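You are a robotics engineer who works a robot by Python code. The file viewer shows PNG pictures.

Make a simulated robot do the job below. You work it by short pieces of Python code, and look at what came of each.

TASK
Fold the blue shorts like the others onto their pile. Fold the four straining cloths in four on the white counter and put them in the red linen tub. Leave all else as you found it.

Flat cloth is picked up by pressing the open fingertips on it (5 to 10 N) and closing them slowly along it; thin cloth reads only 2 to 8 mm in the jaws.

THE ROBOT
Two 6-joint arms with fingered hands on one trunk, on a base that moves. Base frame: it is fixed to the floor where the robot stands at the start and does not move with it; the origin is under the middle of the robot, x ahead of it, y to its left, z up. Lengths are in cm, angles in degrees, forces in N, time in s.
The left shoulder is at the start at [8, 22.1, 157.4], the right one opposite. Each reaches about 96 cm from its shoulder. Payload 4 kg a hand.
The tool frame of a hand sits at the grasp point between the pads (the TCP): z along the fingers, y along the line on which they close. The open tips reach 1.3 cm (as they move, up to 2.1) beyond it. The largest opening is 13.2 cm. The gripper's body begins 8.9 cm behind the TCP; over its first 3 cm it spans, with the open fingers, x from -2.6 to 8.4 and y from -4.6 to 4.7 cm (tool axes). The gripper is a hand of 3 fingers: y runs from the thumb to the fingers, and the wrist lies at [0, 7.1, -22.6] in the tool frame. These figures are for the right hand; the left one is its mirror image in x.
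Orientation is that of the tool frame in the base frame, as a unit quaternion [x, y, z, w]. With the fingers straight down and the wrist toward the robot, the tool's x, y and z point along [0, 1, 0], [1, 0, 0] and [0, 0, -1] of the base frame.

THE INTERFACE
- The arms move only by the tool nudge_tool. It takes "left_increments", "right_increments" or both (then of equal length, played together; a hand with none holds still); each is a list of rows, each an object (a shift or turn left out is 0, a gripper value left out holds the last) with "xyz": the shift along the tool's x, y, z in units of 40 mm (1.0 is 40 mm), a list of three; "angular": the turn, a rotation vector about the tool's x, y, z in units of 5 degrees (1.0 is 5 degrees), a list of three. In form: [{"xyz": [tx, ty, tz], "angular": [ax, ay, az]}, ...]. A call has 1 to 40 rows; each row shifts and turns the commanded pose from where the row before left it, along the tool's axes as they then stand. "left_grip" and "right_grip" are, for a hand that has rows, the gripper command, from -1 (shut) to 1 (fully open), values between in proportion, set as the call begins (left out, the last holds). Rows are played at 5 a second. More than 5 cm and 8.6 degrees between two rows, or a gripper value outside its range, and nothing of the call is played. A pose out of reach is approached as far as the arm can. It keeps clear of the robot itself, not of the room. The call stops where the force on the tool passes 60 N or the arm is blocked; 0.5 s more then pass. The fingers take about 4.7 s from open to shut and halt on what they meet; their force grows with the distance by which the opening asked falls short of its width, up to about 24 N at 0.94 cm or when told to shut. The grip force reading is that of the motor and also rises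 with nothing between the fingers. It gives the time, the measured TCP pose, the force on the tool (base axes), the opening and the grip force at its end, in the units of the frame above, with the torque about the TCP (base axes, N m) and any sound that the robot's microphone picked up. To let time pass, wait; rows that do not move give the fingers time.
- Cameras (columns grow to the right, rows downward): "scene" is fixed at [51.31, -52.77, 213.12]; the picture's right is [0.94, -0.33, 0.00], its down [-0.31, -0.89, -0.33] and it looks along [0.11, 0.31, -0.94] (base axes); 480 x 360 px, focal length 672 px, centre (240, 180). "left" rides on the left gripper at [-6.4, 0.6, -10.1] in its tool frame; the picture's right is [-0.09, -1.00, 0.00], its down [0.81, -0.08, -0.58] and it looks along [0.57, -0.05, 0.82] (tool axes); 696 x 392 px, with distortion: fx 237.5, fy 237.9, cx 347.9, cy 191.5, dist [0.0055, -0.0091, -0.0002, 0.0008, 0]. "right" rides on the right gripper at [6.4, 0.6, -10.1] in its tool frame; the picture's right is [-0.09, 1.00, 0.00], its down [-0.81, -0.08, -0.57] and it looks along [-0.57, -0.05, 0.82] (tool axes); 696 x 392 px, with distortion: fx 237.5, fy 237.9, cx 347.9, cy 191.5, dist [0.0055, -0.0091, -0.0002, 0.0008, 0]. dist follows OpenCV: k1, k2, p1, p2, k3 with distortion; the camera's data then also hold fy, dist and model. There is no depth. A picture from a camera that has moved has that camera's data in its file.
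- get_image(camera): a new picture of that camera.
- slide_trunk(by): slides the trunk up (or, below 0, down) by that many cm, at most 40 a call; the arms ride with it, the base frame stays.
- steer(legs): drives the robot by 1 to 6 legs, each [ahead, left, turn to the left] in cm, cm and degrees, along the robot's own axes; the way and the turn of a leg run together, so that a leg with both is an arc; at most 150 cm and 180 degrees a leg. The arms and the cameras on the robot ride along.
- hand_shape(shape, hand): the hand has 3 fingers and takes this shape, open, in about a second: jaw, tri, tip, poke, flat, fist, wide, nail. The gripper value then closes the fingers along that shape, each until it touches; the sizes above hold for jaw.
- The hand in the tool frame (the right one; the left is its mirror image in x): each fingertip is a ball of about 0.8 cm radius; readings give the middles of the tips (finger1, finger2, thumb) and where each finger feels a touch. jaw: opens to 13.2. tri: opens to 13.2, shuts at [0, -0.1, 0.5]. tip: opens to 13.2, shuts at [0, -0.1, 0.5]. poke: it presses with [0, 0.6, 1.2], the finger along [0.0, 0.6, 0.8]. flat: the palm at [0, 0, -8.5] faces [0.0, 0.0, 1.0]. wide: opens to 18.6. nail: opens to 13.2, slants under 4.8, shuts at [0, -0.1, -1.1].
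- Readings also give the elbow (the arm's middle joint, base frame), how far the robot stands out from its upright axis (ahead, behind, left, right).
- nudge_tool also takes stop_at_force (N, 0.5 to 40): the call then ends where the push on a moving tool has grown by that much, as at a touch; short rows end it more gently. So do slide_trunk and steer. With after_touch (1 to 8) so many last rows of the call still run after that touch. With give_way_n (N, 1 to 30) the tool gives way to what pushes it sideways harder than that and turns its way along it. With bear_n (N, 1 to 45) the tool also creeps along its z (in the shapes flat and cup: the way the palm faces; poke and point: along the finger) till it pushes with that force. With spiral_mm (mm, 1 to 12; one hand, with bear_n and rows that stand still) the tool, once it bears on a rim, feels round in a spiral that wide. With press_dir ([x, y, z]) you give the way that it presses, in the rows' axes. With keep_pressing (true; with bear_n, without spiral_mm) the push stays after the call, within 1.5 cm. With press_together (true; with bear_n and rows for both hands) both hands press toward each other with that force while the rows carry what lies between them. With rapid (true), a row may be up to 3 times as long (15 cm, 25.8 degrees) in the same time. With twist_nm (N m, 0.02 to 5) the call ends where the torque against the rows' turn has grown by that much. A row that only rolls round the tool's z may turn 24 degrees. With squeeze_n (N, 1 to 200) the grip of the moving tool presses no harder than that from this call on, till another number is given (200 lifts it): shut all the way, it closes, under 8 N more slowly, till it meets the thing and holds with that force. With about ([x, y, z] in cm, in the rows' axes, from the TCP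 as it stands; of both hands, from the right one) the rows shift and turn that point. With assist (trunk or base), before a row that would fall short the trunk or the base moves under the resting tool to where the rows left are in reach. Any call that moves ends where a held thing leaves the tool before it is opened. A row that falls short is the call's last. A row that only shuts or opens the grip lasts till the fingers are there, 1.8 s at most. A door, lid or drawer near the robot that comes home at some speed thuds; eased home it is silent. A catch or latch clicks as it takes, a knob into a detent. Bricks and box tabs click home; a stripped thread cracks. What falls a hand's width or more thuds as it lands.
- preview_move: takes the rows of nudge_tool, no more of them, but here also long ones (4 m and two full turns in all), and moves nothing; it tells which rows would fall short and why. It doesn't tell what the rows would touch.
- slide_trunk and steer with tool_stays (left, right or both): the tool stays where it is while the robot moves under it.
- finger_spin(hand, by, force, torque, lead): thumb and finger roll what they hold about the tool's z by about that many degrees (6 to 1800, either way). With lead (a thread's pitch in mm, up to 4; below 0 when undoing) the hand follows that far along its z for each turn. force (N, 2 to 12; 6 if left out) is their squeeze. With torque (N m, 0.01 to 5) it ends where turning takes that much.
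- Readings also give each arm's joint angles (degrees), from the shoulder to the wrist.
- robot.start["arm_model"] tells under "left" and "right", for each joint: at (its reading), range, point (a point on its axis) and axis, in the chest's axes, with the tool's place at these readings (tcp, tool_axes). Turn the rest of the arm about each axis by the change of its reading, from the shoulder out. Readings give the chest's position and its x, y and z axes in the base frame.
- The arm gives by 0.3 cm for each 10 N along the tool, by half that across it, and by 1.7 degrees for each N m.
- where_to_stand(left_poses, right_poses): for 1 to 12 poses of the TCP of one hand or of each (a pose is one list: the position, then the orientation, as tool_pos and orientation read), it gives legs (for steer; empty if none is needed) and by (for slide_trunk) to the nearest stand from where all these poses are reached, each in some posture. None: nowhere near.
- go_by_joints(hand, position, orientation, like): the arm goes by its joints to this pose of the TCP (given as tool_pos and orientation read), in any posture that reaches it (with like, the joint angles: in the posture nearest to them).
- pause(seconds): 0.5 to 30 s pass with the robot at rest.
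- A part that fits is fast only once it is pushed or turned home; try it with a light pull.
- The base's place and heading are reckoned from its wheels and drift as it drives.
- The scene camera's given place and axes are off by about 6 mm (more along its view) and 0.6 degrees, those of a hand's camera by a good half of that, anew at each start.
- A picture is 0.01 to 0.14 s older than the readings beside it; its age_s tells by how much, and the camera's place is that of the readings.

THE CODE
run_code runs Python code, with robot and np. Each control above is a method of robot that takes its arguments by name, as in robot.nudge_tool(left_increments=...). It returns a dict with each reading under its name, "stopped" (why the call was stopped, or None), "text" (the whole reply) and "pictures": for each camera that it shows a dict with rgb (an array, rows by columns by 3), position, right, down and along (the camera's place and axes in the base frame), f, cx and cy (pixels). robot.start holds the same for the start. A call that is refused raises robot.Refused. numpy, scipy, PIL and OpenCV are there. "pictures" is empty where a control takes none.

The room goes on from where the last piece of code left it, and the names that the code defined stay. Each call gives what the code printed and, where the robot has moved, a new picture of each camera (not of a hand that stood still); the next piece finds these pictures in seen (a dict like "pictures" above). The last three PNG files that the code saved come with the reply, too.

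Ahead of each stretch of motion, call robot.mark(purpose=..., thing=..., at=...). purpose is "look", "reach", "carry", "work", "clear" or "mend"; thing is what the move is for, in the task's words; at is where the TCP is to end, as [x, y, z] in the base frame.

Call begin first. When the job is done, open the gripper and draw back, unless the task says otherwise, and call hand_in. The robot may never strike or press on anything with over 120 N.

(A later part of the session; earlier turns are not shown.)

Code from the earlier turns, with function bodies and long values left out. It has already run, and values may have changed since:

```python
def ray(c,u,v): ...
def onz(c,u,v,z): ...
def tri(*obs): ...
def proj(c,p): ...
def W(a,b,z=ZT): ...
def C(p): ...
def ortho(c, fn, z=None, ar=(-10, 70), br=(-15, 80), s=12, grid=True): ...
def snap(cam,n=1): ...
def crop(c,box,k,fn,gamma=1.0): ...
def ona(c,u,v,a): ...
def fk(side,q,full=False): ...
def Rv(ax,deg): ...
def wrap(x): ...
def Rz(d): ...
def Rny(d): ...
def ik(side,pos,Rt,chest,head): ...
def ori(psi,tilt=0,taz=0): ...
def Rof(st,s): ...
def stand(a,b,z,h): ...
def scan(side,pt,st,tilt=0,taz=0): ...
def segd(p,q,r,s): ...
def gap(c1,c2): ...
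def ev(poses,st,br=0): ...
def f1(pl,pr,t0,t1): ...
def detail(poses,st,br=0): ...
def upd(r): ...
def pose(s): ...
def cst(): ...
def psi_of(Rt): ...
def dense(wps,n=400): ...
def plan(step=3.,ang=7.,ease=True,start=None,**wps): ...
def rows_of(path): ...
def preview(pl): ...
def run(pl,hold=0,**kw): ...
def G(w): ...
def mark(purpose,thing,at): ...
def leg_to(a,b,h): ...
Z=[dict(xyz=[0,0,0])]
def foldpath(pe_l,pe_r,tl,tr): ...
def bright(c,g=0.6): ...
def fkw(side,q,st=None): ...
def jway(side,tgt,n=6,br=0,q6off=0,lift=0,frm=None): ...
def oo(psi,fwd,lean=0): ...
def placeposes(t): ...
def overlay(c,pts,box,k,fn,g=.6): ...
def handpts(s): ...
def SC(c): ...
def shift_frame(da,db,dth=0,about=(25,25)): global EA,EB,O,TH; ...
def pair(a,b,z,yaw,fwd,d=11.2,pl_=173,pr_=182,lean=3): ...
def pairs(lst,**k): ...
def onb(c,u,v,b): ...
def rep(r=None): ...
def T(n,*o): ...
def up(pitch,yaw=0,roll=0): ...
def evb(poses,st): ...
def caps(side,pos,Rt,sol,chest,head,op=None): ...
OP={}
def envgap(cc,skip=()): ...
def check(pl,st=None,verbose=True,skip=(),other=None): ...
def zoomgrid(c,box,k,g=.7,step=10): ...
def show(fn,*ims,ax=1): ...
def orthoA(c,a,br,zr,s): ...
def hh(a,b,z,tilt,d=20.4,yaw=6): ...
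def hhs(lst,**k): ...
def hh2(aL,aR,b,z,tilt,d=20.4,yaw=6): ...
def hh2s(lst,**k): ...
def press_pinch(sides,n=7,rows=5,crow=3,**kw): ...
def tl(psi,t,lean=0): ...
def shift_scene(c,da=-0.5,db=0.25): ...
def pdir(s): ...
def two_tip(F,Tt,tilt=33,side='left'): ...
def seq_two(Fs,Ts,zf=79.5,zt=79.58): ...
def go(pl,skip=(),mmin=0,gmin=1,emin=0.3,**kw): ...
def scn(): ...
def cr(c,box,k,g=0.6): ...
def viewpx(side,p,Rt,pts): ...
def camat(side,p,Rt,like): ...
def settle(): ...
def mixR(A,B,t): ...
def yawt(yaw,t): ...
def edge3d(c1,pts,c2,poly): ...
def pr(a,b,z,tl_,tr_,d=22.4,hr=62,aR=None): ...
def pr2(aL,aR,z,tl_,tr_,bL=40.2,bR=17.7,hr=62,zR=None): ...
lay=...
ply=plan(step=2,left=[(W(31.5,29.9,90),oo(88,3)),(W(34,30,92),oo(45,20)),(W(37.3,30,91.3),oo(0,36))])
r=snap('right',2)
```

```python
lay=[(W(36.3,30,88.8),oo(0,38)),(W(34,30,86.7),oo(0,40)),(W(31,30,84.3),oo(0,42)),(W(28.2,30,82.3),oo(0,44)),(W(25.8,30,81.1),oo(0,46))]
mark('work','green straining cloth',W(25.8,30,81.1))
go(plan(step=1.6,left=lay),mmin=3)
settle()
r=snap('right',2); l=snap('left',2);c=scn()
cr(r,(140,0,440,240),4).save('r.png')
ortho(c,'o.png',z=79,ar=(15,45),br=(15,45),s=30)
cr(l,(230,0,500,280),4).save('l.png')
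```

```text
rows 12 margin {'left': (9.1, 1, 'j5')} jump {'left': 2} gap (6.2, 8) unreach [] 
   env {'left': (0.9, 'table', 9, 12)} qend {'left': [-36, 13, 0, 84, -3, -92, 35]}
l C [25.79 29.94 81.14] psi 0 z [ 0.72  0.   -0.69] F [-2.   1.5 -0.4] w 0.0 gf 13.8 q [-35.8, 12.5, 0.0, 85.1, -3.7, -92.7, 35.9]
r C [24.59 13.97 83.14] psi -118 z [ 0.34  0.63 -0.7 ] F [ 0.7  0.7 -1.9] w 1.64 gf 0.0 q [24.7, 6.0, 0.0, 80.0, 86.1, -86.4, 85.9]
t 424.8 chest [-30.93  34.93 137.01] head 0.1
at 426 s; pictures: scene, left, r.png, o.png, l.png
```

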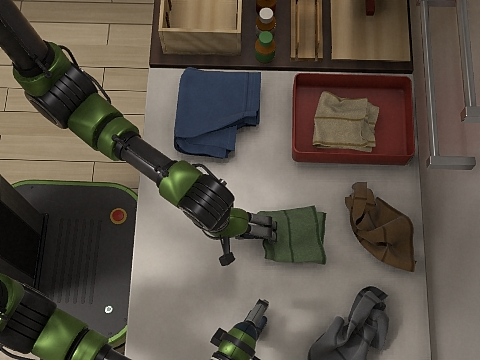

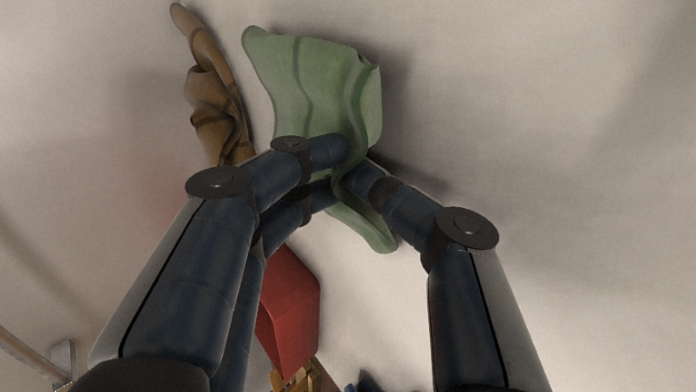

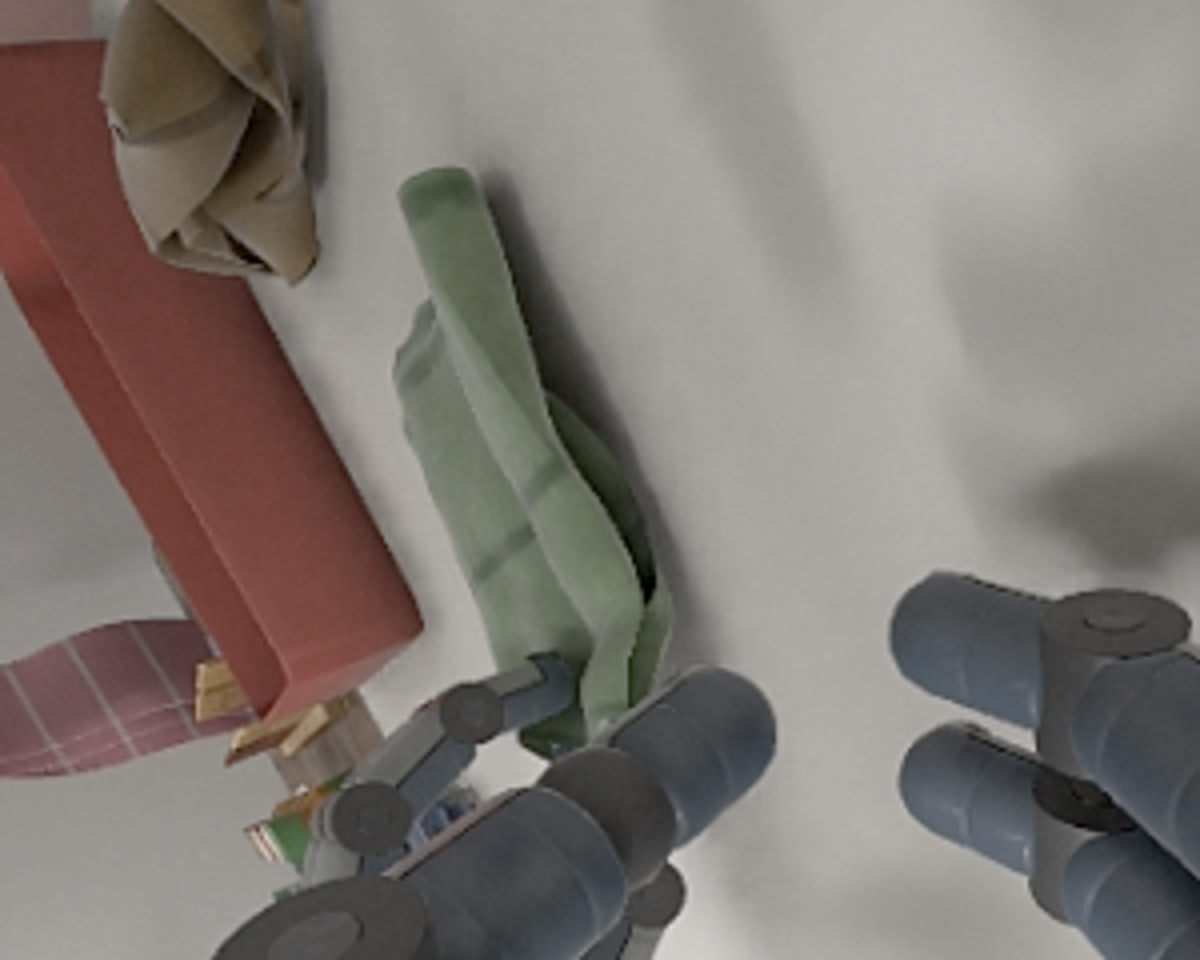

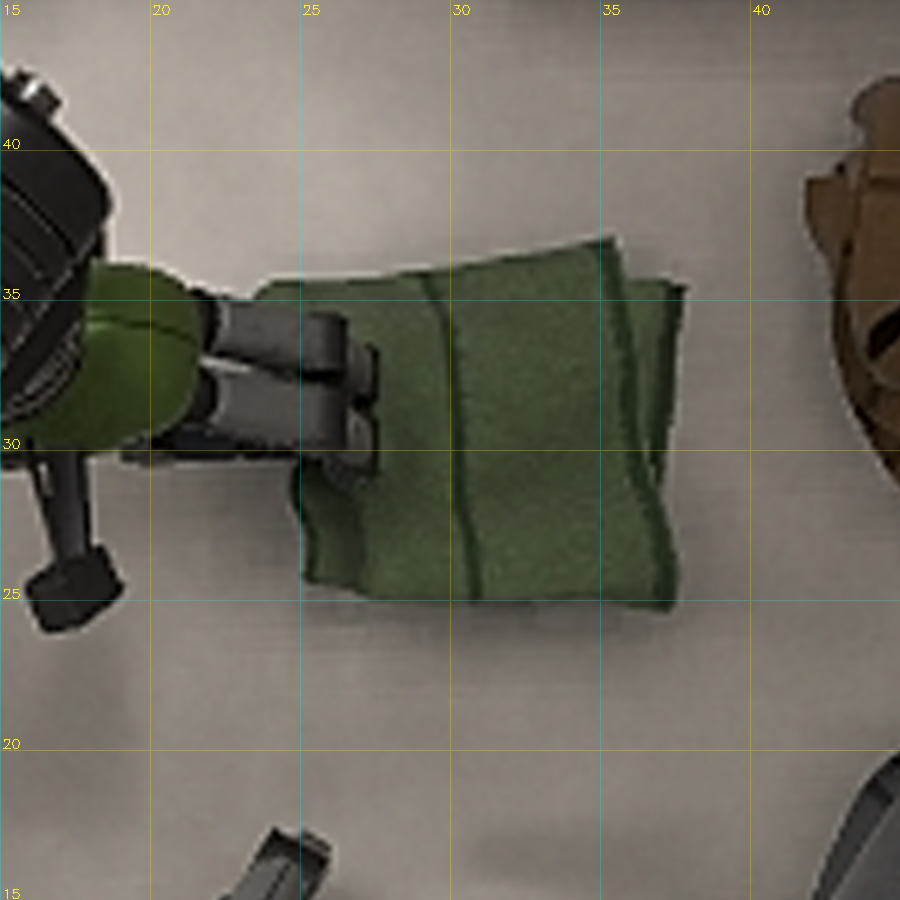

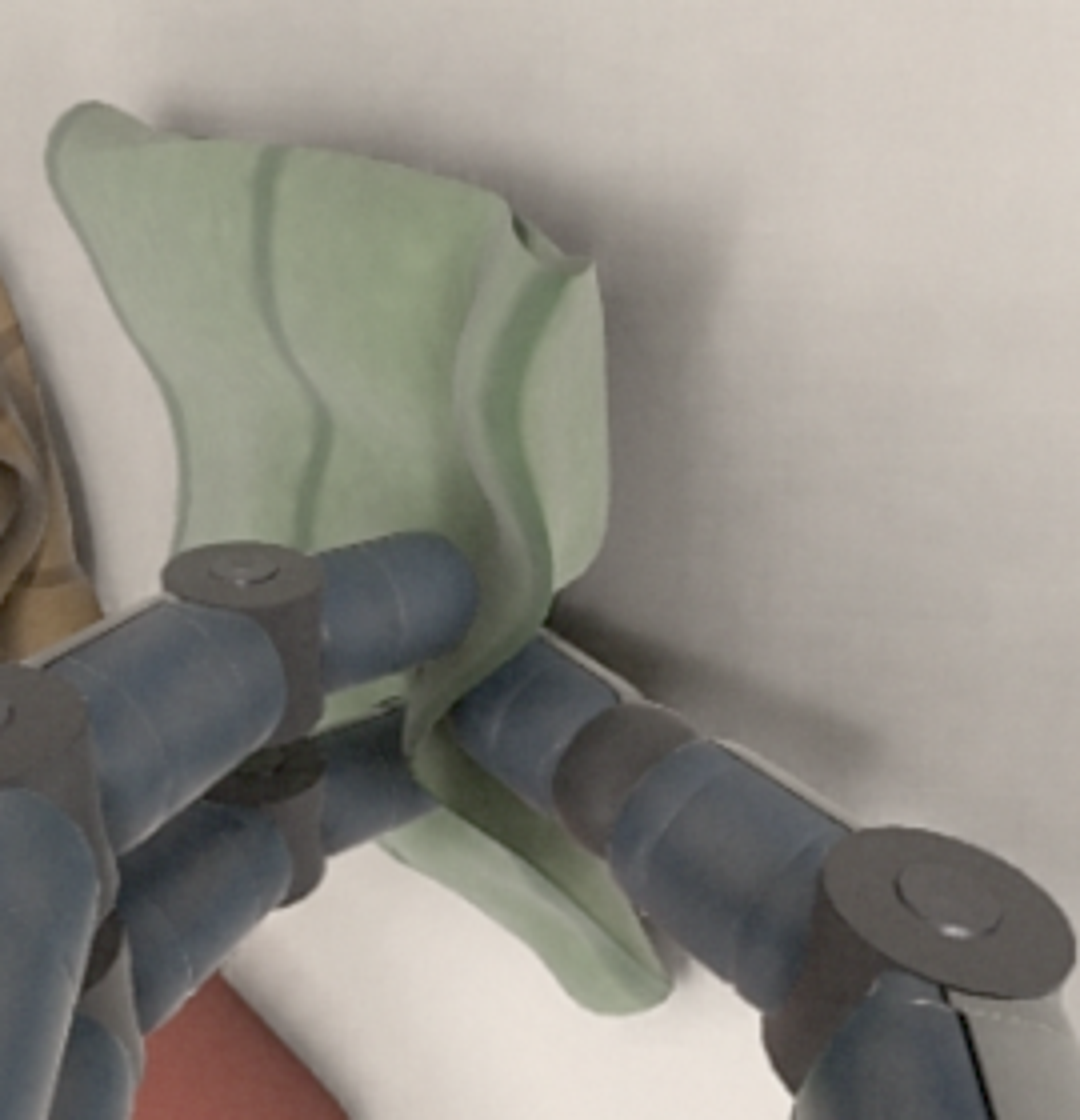

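```python
tub=[(W(29,30.5,85.5),oo(0,46)),(W(33.5,33,92.5),oo(0,47)),(W(39,41,96.8),oo(0,48)),(W(47,52,97.3),oo(0,46)),(W(50.7,55.8,94.5),oo(0,43)),(W(51,55.8,91.8),oo(0,42))]
mark('carry','green straining cloth',W(40.6,55.8,82.7))
ply=plan(step=2.6,left=tub)
lay=[(W(50.3,55.8,89.1),oo(0,40)),(W(48.3,55.8,87.3),oo(0,38)),(W(45.4,55.8,85.3),oo(0,36)),(W(42.7,55.8,83.7),oo(0,34)),(W(40.6,55.8,82.7),oo(0,33))]
check(plan(start={'left':tub[-1]},left=lay))
go(ply,mmin=3,hold=1)
settle()
l=snap('left',2);c=scn()
cr(c,(270,50,440,180),7).save('s.png')
cr(l,(230,0,560,300),4).save('l.png')
```

```text
rows 7 margin {'left': (15.0, 7, 'j5')} jump {'left': 5} gap (32.2, 7) unreach [] 
   env {'left': (2.1, 'tubN', 8, 7)} qend {'left': [-2, 32, 0, 60, 0, -100, 1]}
rows 20 margin {'left': (6.3, 10, 'j5')} jump {'left': 8} gap (7.1, 2) unreach [] 
   env {'left': (2.0, 'table', 9, 1)} qend {'left': [-1, 47, 0, 47, 0, -92, 1]}
l C [51.04 55.82 91.68] psi 0 z [ 0.67 -0.   -0.74] F [-1.9  1.9 -0.4] w 0.0 gf 14.2 q [-0.9, 45.8, 0.0, 50.2, 0.3, -93.6, 1.1]
r C [24.6  14.02 83.16] psi -118 z [ 0.34  0.63 -0.7 ] F [ 0.6  0.7 -2.3] w 1.64 gf 0.0 q [24.8, 5.8, 0.0, 80.3, 86.1, -86.5, 85.9]
t 430.2 chest [-30.79  35.02 137.01] head 0.1
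at 430 s; pictures: scene, left, s.png, l.png
```

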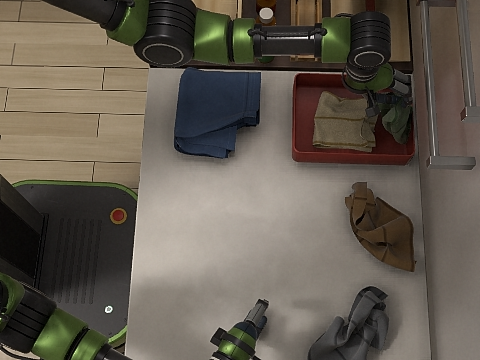

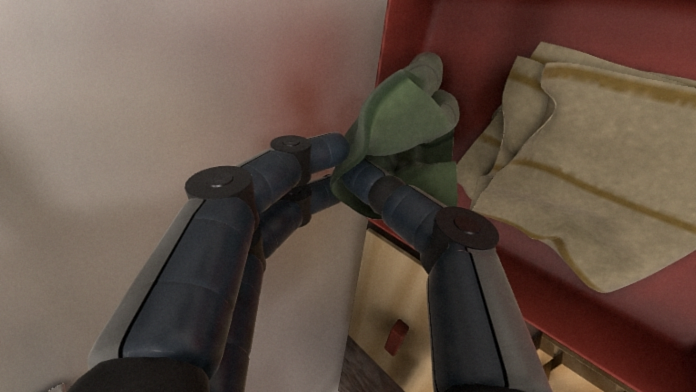

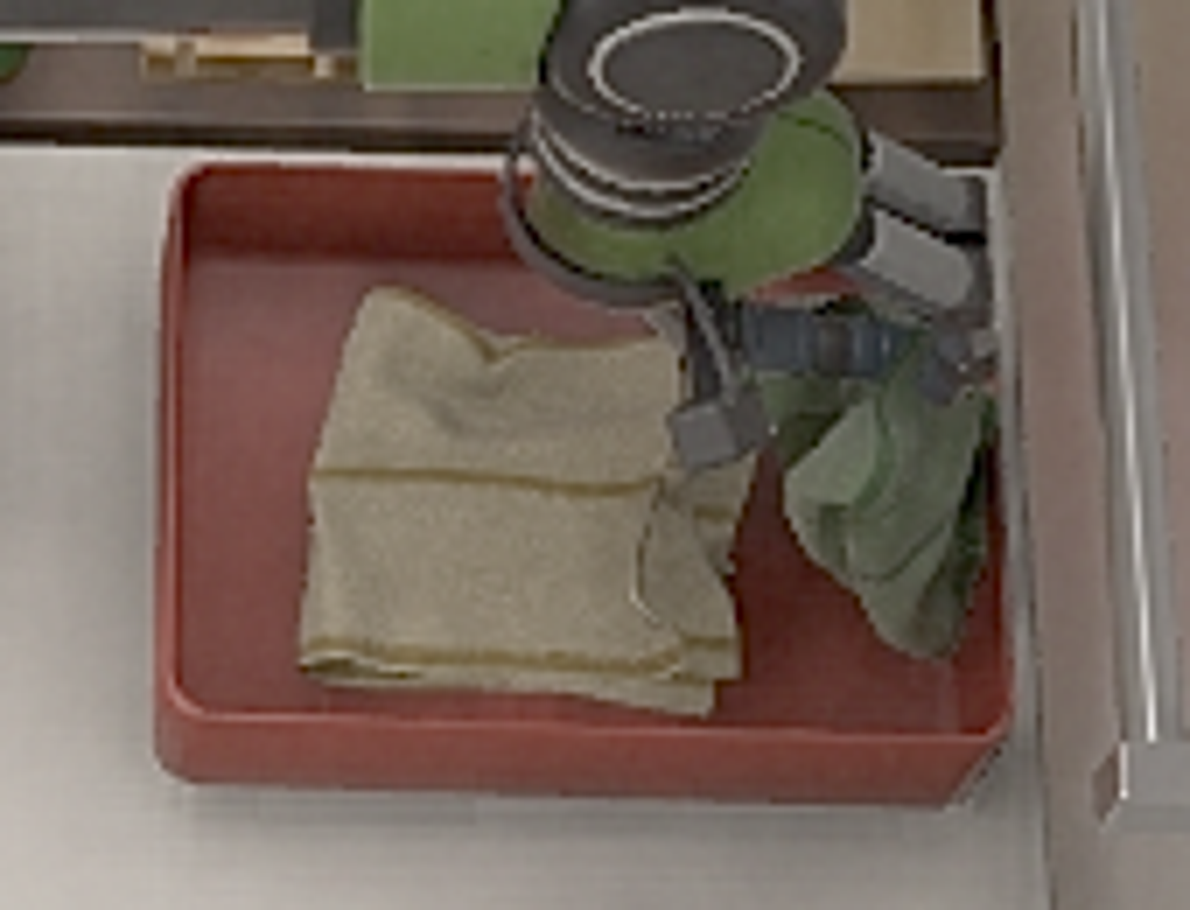

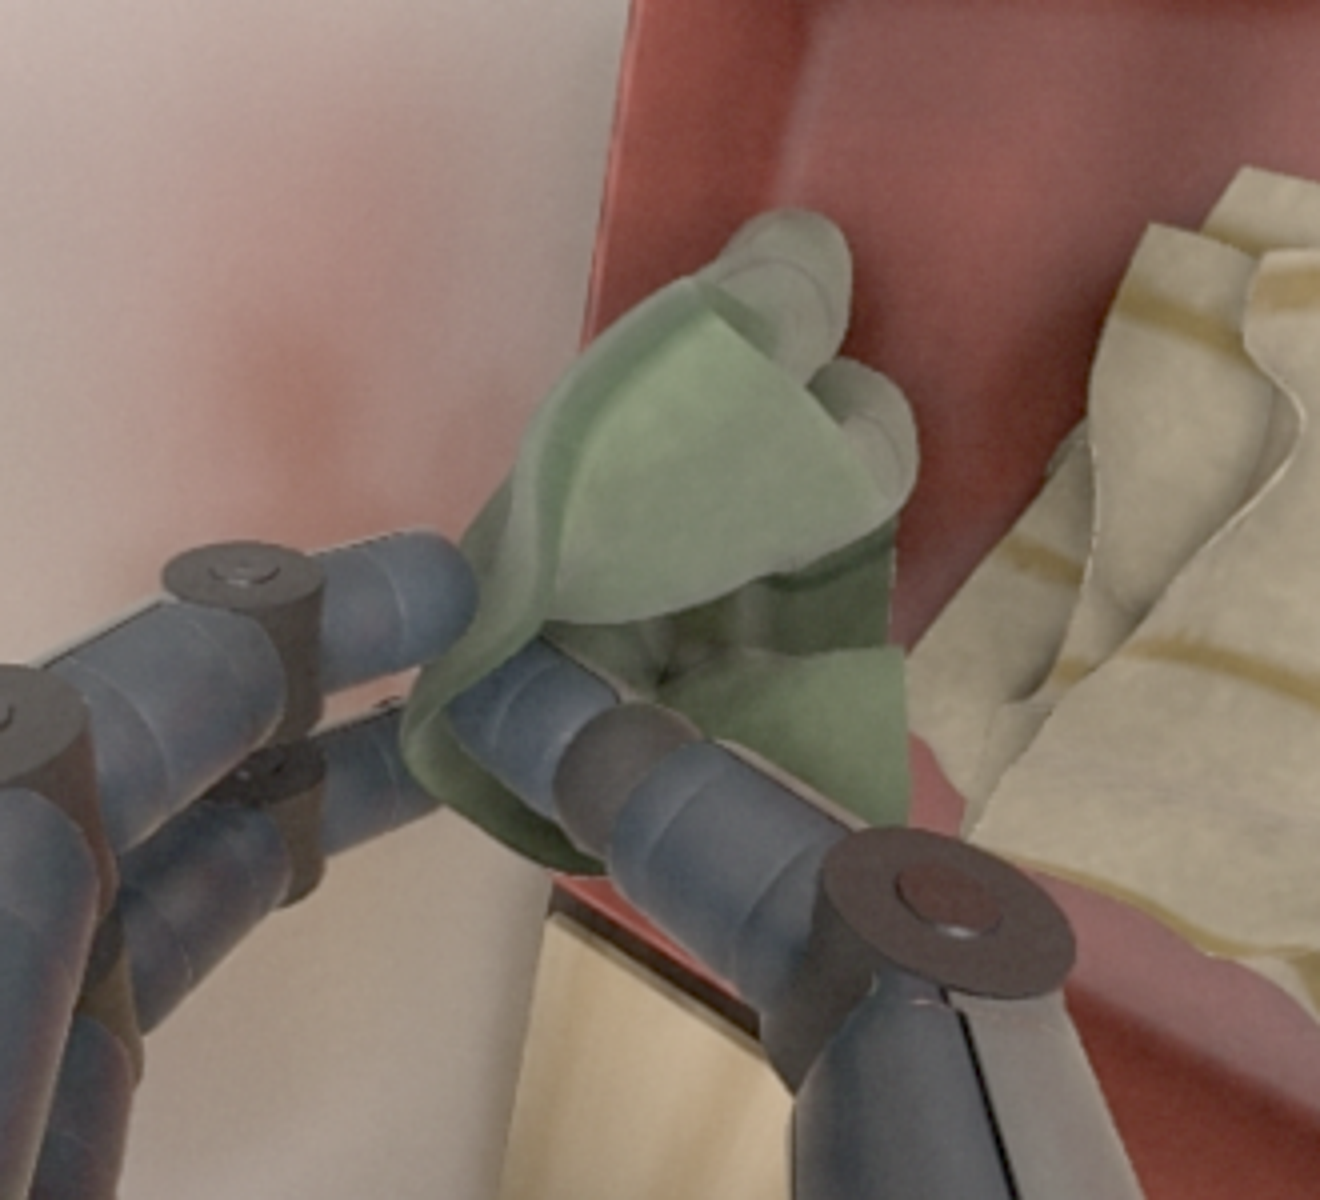

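```python
go(plan(step=1.5,left=lay),mmin=3)
settle()
l=snap('left',2);c=scn()
cr(c,(270,50,440,180),7).save('s.png')
cr(l,(200,0,560,300),4).save('l.png')
```

```text
rows 11 margin {'left': (14.8, 11, 'j5')} jump {'left': 3} gap (32.2, 11) unreach [] 
   env {'left': (2.1, 'tubN', 8, 11)} qend {'left': [-2, 32, 0, 61, 0, -100, 2]}
l C [40.57 55.88 82.79] psi 0 z [ 0.54 -0.   -0.84] F [-1.5  1.2 -0.2] w 0.0 gf 13.7 q [-1.0, 31.4, 0.0, 62.9, 0.2, -101.3, 1.3]
r C [24.6  14.03 83.16] psi -118 z [ 0.34  0.63 -0.7 ] F [ 0.7  0.6 -2.3] w 1.64 gf 0.2 q [24.8, 5.9, 0.0, 80.1, 86.1, -86.5, 85.9]
t 433.1 chest [-30.84  35.03 137.02] head 0.1
at 433 s; pictures: scene, left, s.png, l.png
```

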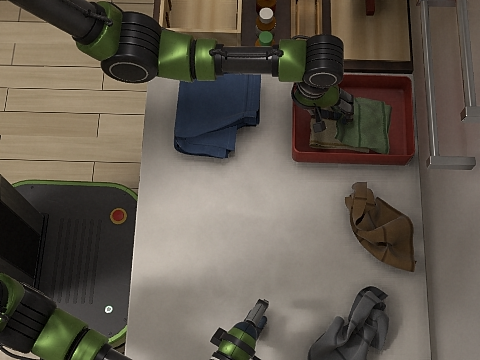

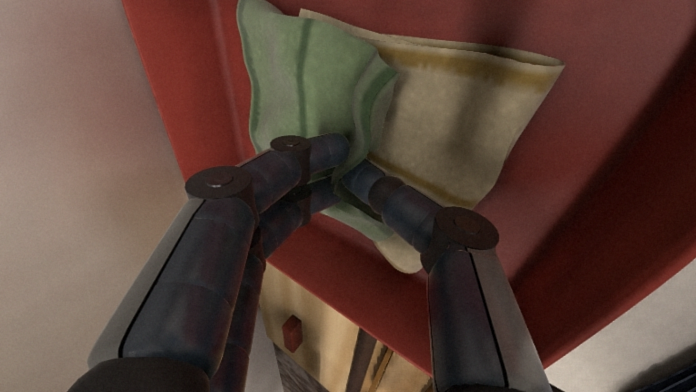

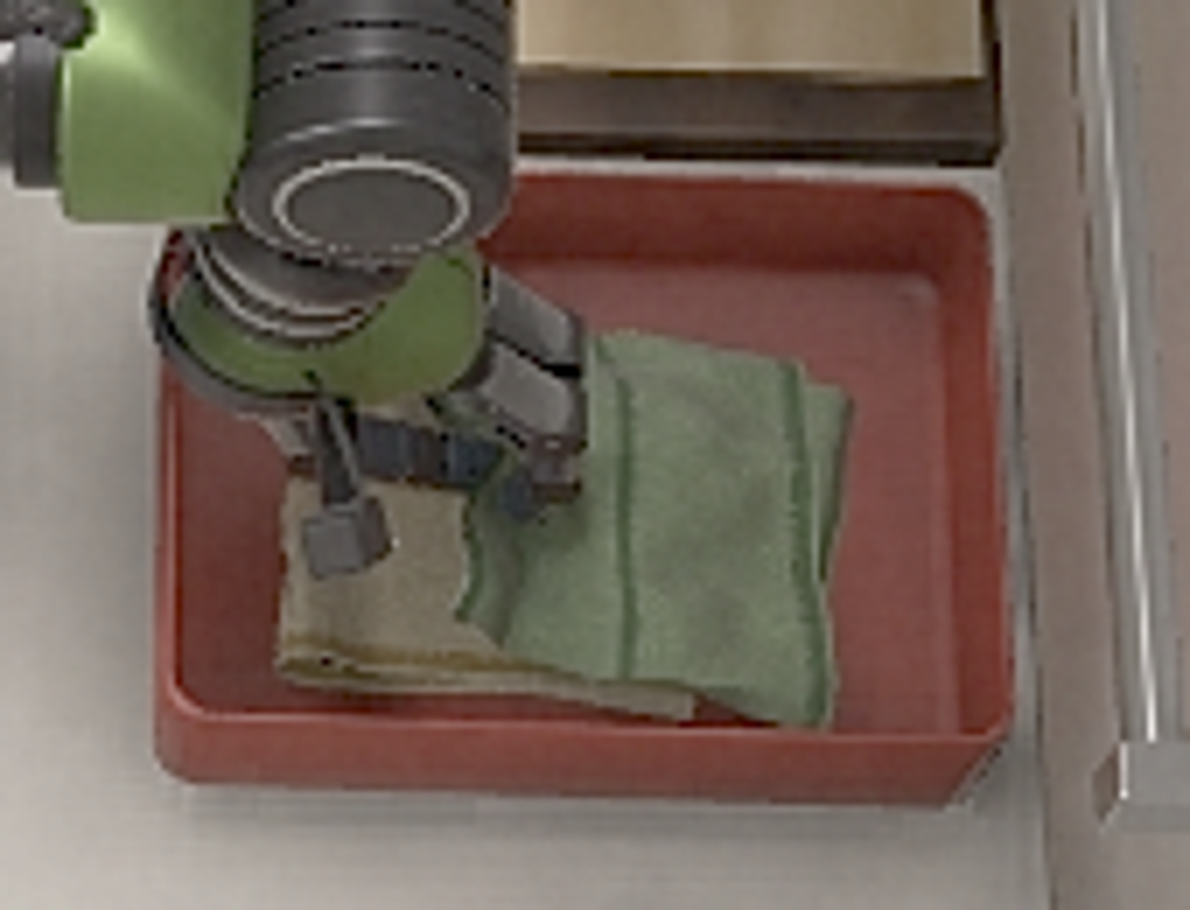

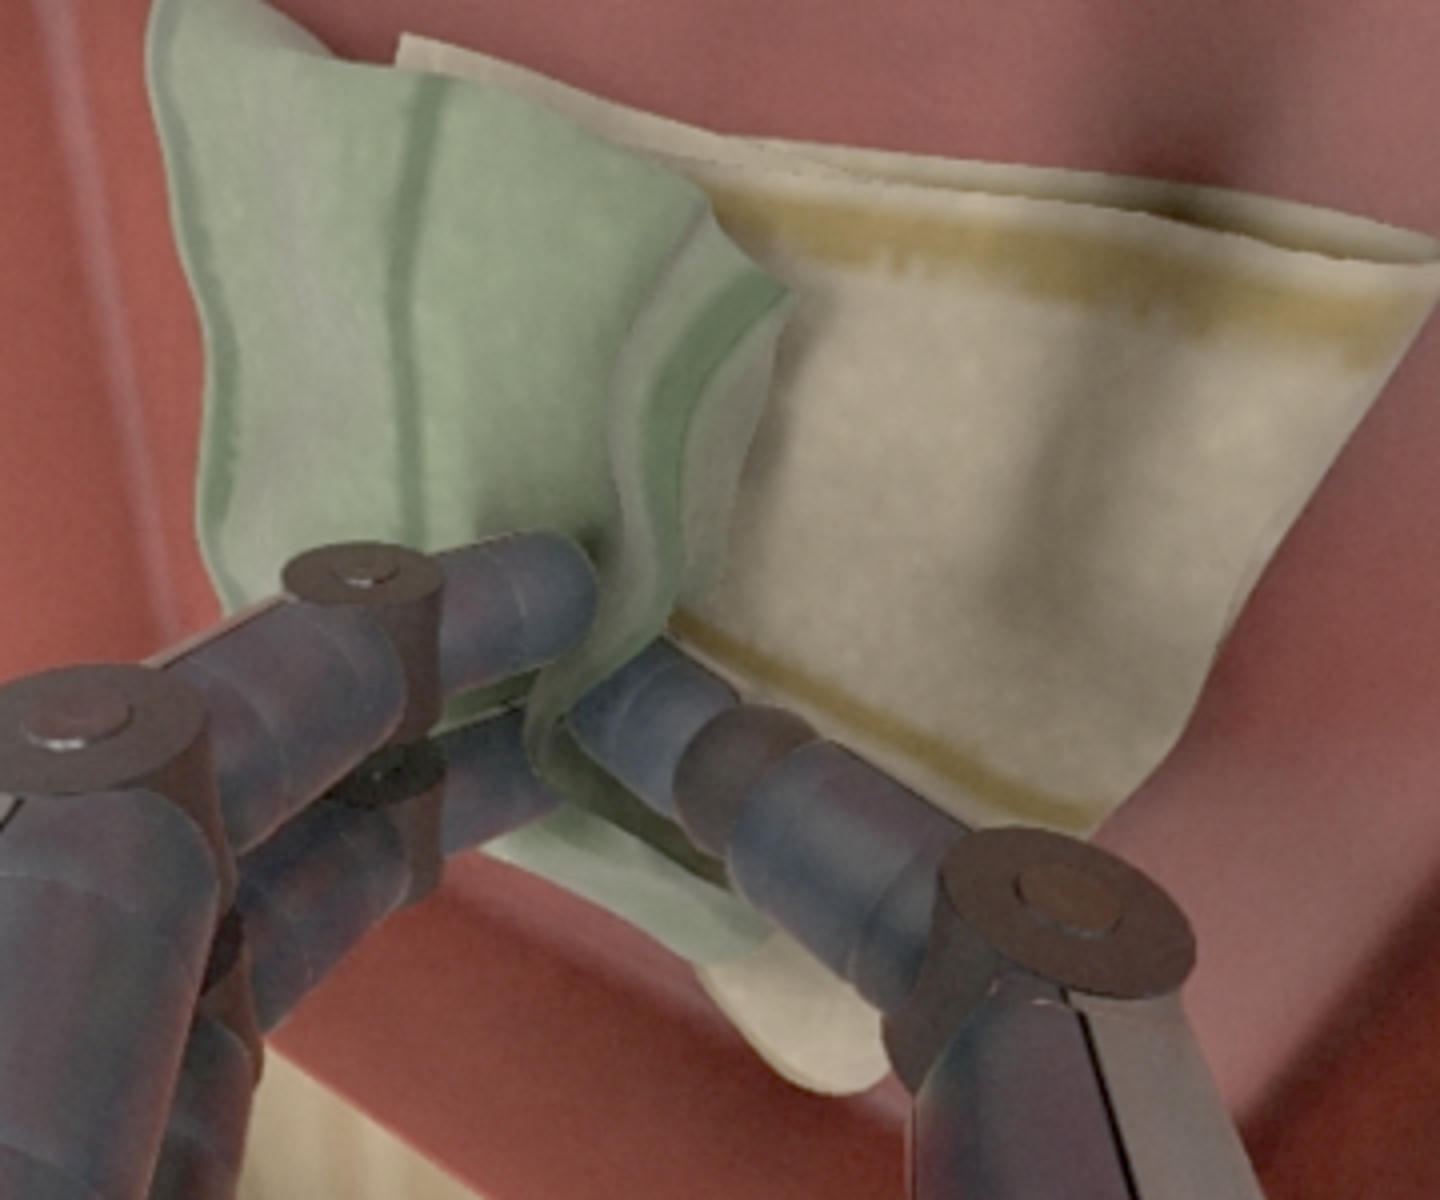

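```python
mark('clear','green straining cloth',W(37.5,55.8,89))
OP['left']=1.8
ply=plan(step=1.5,left=[(W(39.2,55.8,83.6),oo(0,33)),(W(38,55.8,86),oo(0,35)),(W(37.3,55.8,89),oo(0,38))])
m=check(ply)
r0=upd(robot.nudge_tool(left_increments=Z*2,left_grip=G(1.8)));rep(r0)
go(ply,mmin=2)
settle()
l=snap('left',2);c=scn()
cr(c,(270,50,440,180),7).save('s.png')
cr(l,(200,0,560,300),4).save('l.png')
```

```text
rows 7 margin {'left': (5.2, 7, 'j5')} jump {'left': 5} gap (32.2, 7) unreach [] 
   env {'left': (0.7, 'tubN', 8, 2)} qend {'left': [-2, 24, 0, 84, 0, -110, 2]}
l C [40.57 55.88 82.78] psi 0 z [ 0.54 -0.   -0.84] F [-1.5  1.1 -0.2] w 1.91 gf 0.1 q [-1.0, 31.4, 0.0, 62.8, 0.2, -101.3, 1.3]
r C [24.6  14.03 83.16] psi -118 z [ 0.34  0.63 -0.7 ] F [ 0.6  0.4 -2.3] w 1.64 gf 0.1 q [24.8, 5.9, 0.0, 80.2, 86.1, -86.5, 85.9]
t 434.2 chest [-30.83  35.02 137.01] head 0.1
rows 7 margin {'left': (5.2, 7, 'j5')} jump {'left': 5} gap (32.2, 7) unreach [] 
   env {'left': (0.7, 'tubN', 8, 2)} qend {'left': [-2, 24, 0, 84, 0, -110, 2]}
l C [37.33 55.75 88.98] psi -0 z [ 0.61  0.   -0.79] F [-1.6  1.7 -0.4] w 1.91 gf 0.2 q [-1.4, 23.3, 0.0, 85.2, -0.1, -110.4, 1.6]
r C [24.61 14.02 83.16] psi -118 z [ 0.34  0.63 -0.7 ] F [ 0.7  0.7 -2.1] w 1.64 gf 0.0 q [24.8, 5.9, 0.0, 80.1, 86.1, -86.5, 85.9]
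t 436.2 chest [-30.87  35.03 137.01] head 0.1
at 436 s; pictures: scene, left, s.png, l.png
```

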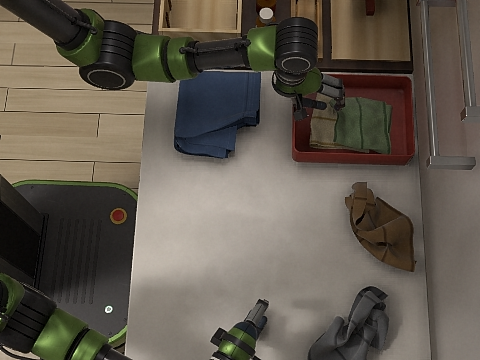

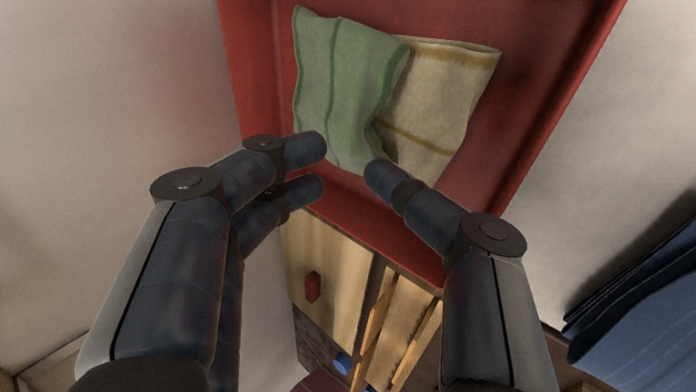

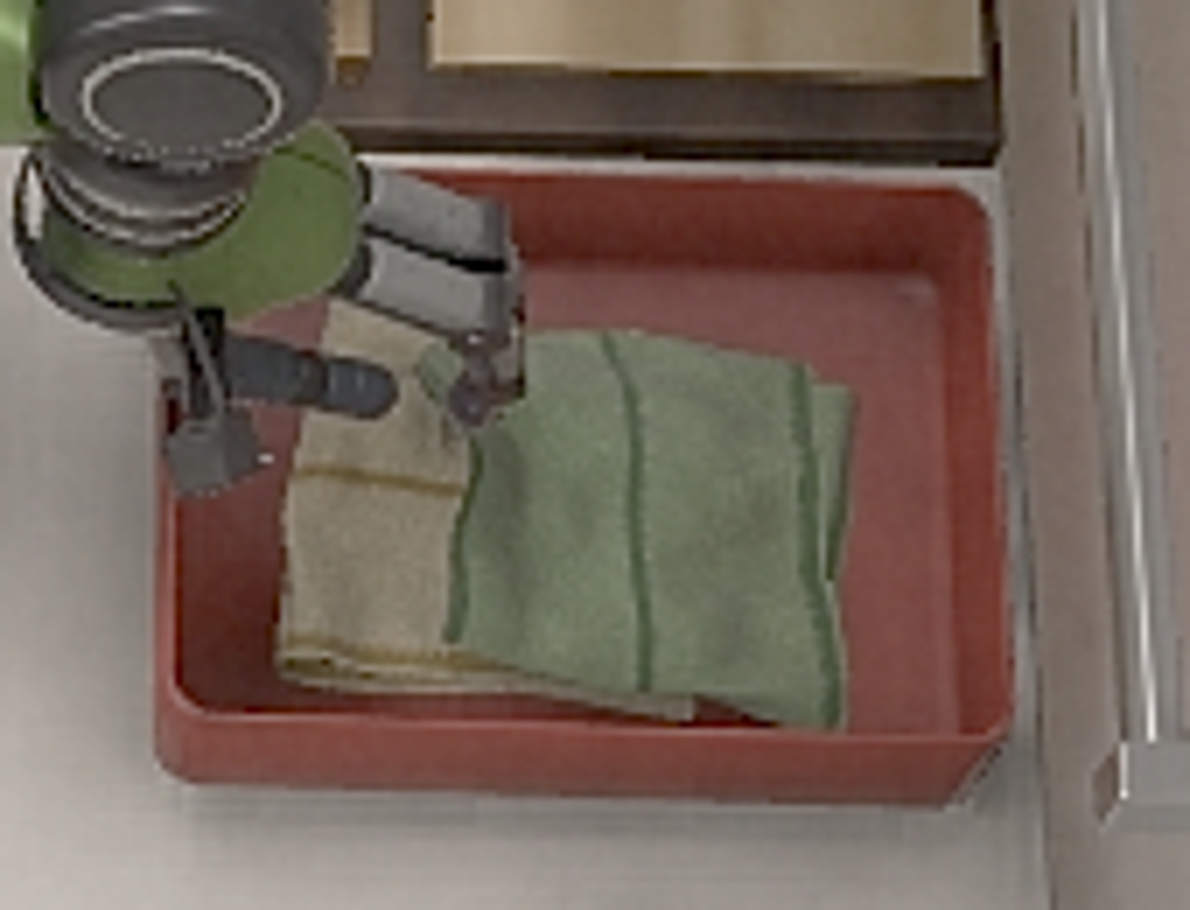

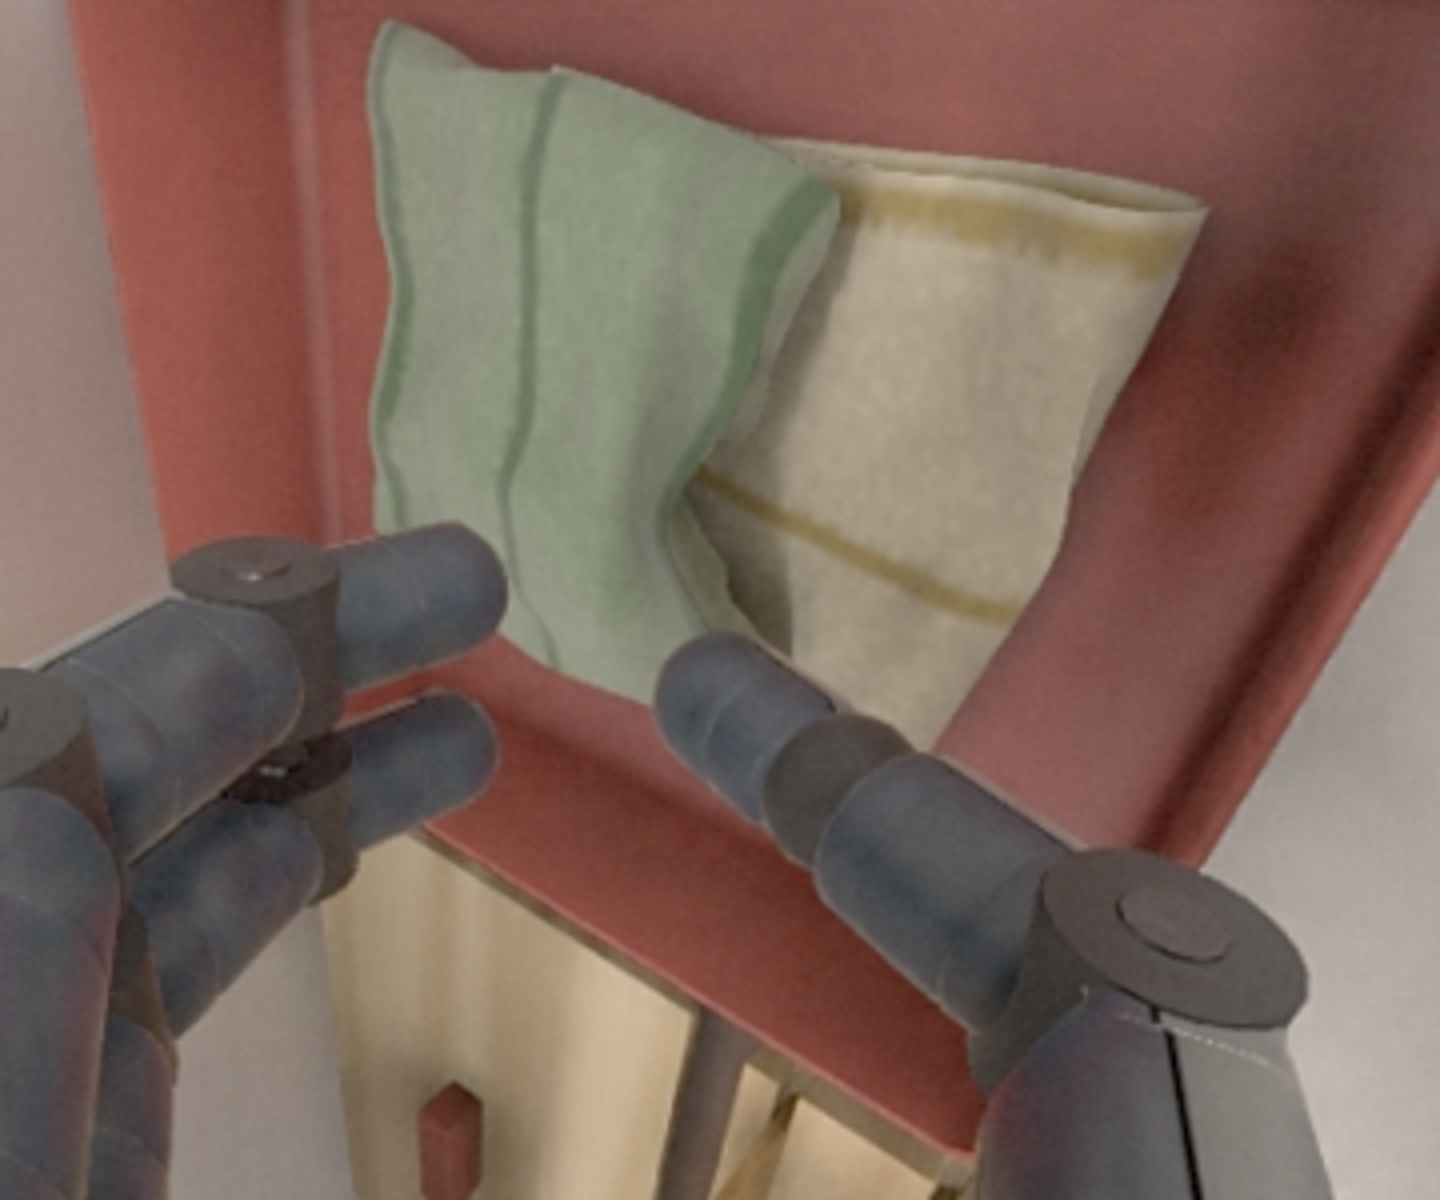

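```python
l=snap('left',3);c=scn()
T('crease R',(l,200+828/4,188/4),(c,270+450/7,50+640/7))
T('mid stripe R',(l,200+556/4,70/4),(c,270+643/7,50+690/7))
T('far R',(l,200+388/4,22/4),(c,270+838/7,50+727/7))
T('mid stripe L',(l,200+555/4,668/4),(c,270+605/7,50+333/7))
for x in edge3d(l,[(200+745/4,350/4),(200+700/4,450/4),(200+670/4,520/4)],c,[(270+455/7,50+630/7),(270+460/7,50+540/7),(270+478/7,50+460/7),(270+470/7,50+430/7)]): print(x)
for x in edge3d(l,[(200+530/4,200/4),(200+525/4,350/4),(200+510/4,490/4)],c,[(270+643/7,50+690/7),(270+640/7,50+600/7),(270+634/7,50+520/7),(270+633/7,50+410/7),(270+605/7,50+333/7)]): print(x)
T('beige corner',(l,200+1208/4,208/4),(c,270+277/7,50+668/7))
```

```text
crease R [39.52 50.38 81.29] [0.25, 0.25]
mid stripe R [45.51 49.16 80.74] [0.13, 0.13]
far R [51.69 48.62 79.22] [0.18, 0.18]
mid stripe L [45.04 61.74 79.82] [0.04, 0.04]
(array([39.93, 52.65, 81.91]), 0.0)
(array([40.13, 54.27, 82.54]), 0.0)
(array([40.44, 55.6 , 82.71]), 0.0)
(array([45.53, 51.13, 81.14]), 0.0)
(array([45.49, 53.84, 81.13]), 0.0)
(array([45.48, 56.77, 81.43]), 0.01)
beige corner [34.33 49.87 80.45] [0.21, 0.21]
at 436 s; pictures: none, as the robot has not moved
```

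```python
cs=[scn() for i in range(8)]
c=dict(cs[0]);c['rgb']=np.mean([x['rgb'].astype(float) for x in cs],0).astype(np.uint8)
cr(c,(335,172,430,282),11,g=.55).save('s.png')
cr(c,(295,275,405,360),11,g=.55).save('s2.png')
ortho(c,'o.png',z=79.5,ar=(30,60),br=(0,48),s=22)
```

```text
at 436 s; pictures: s.png, s2.png, o.png
```

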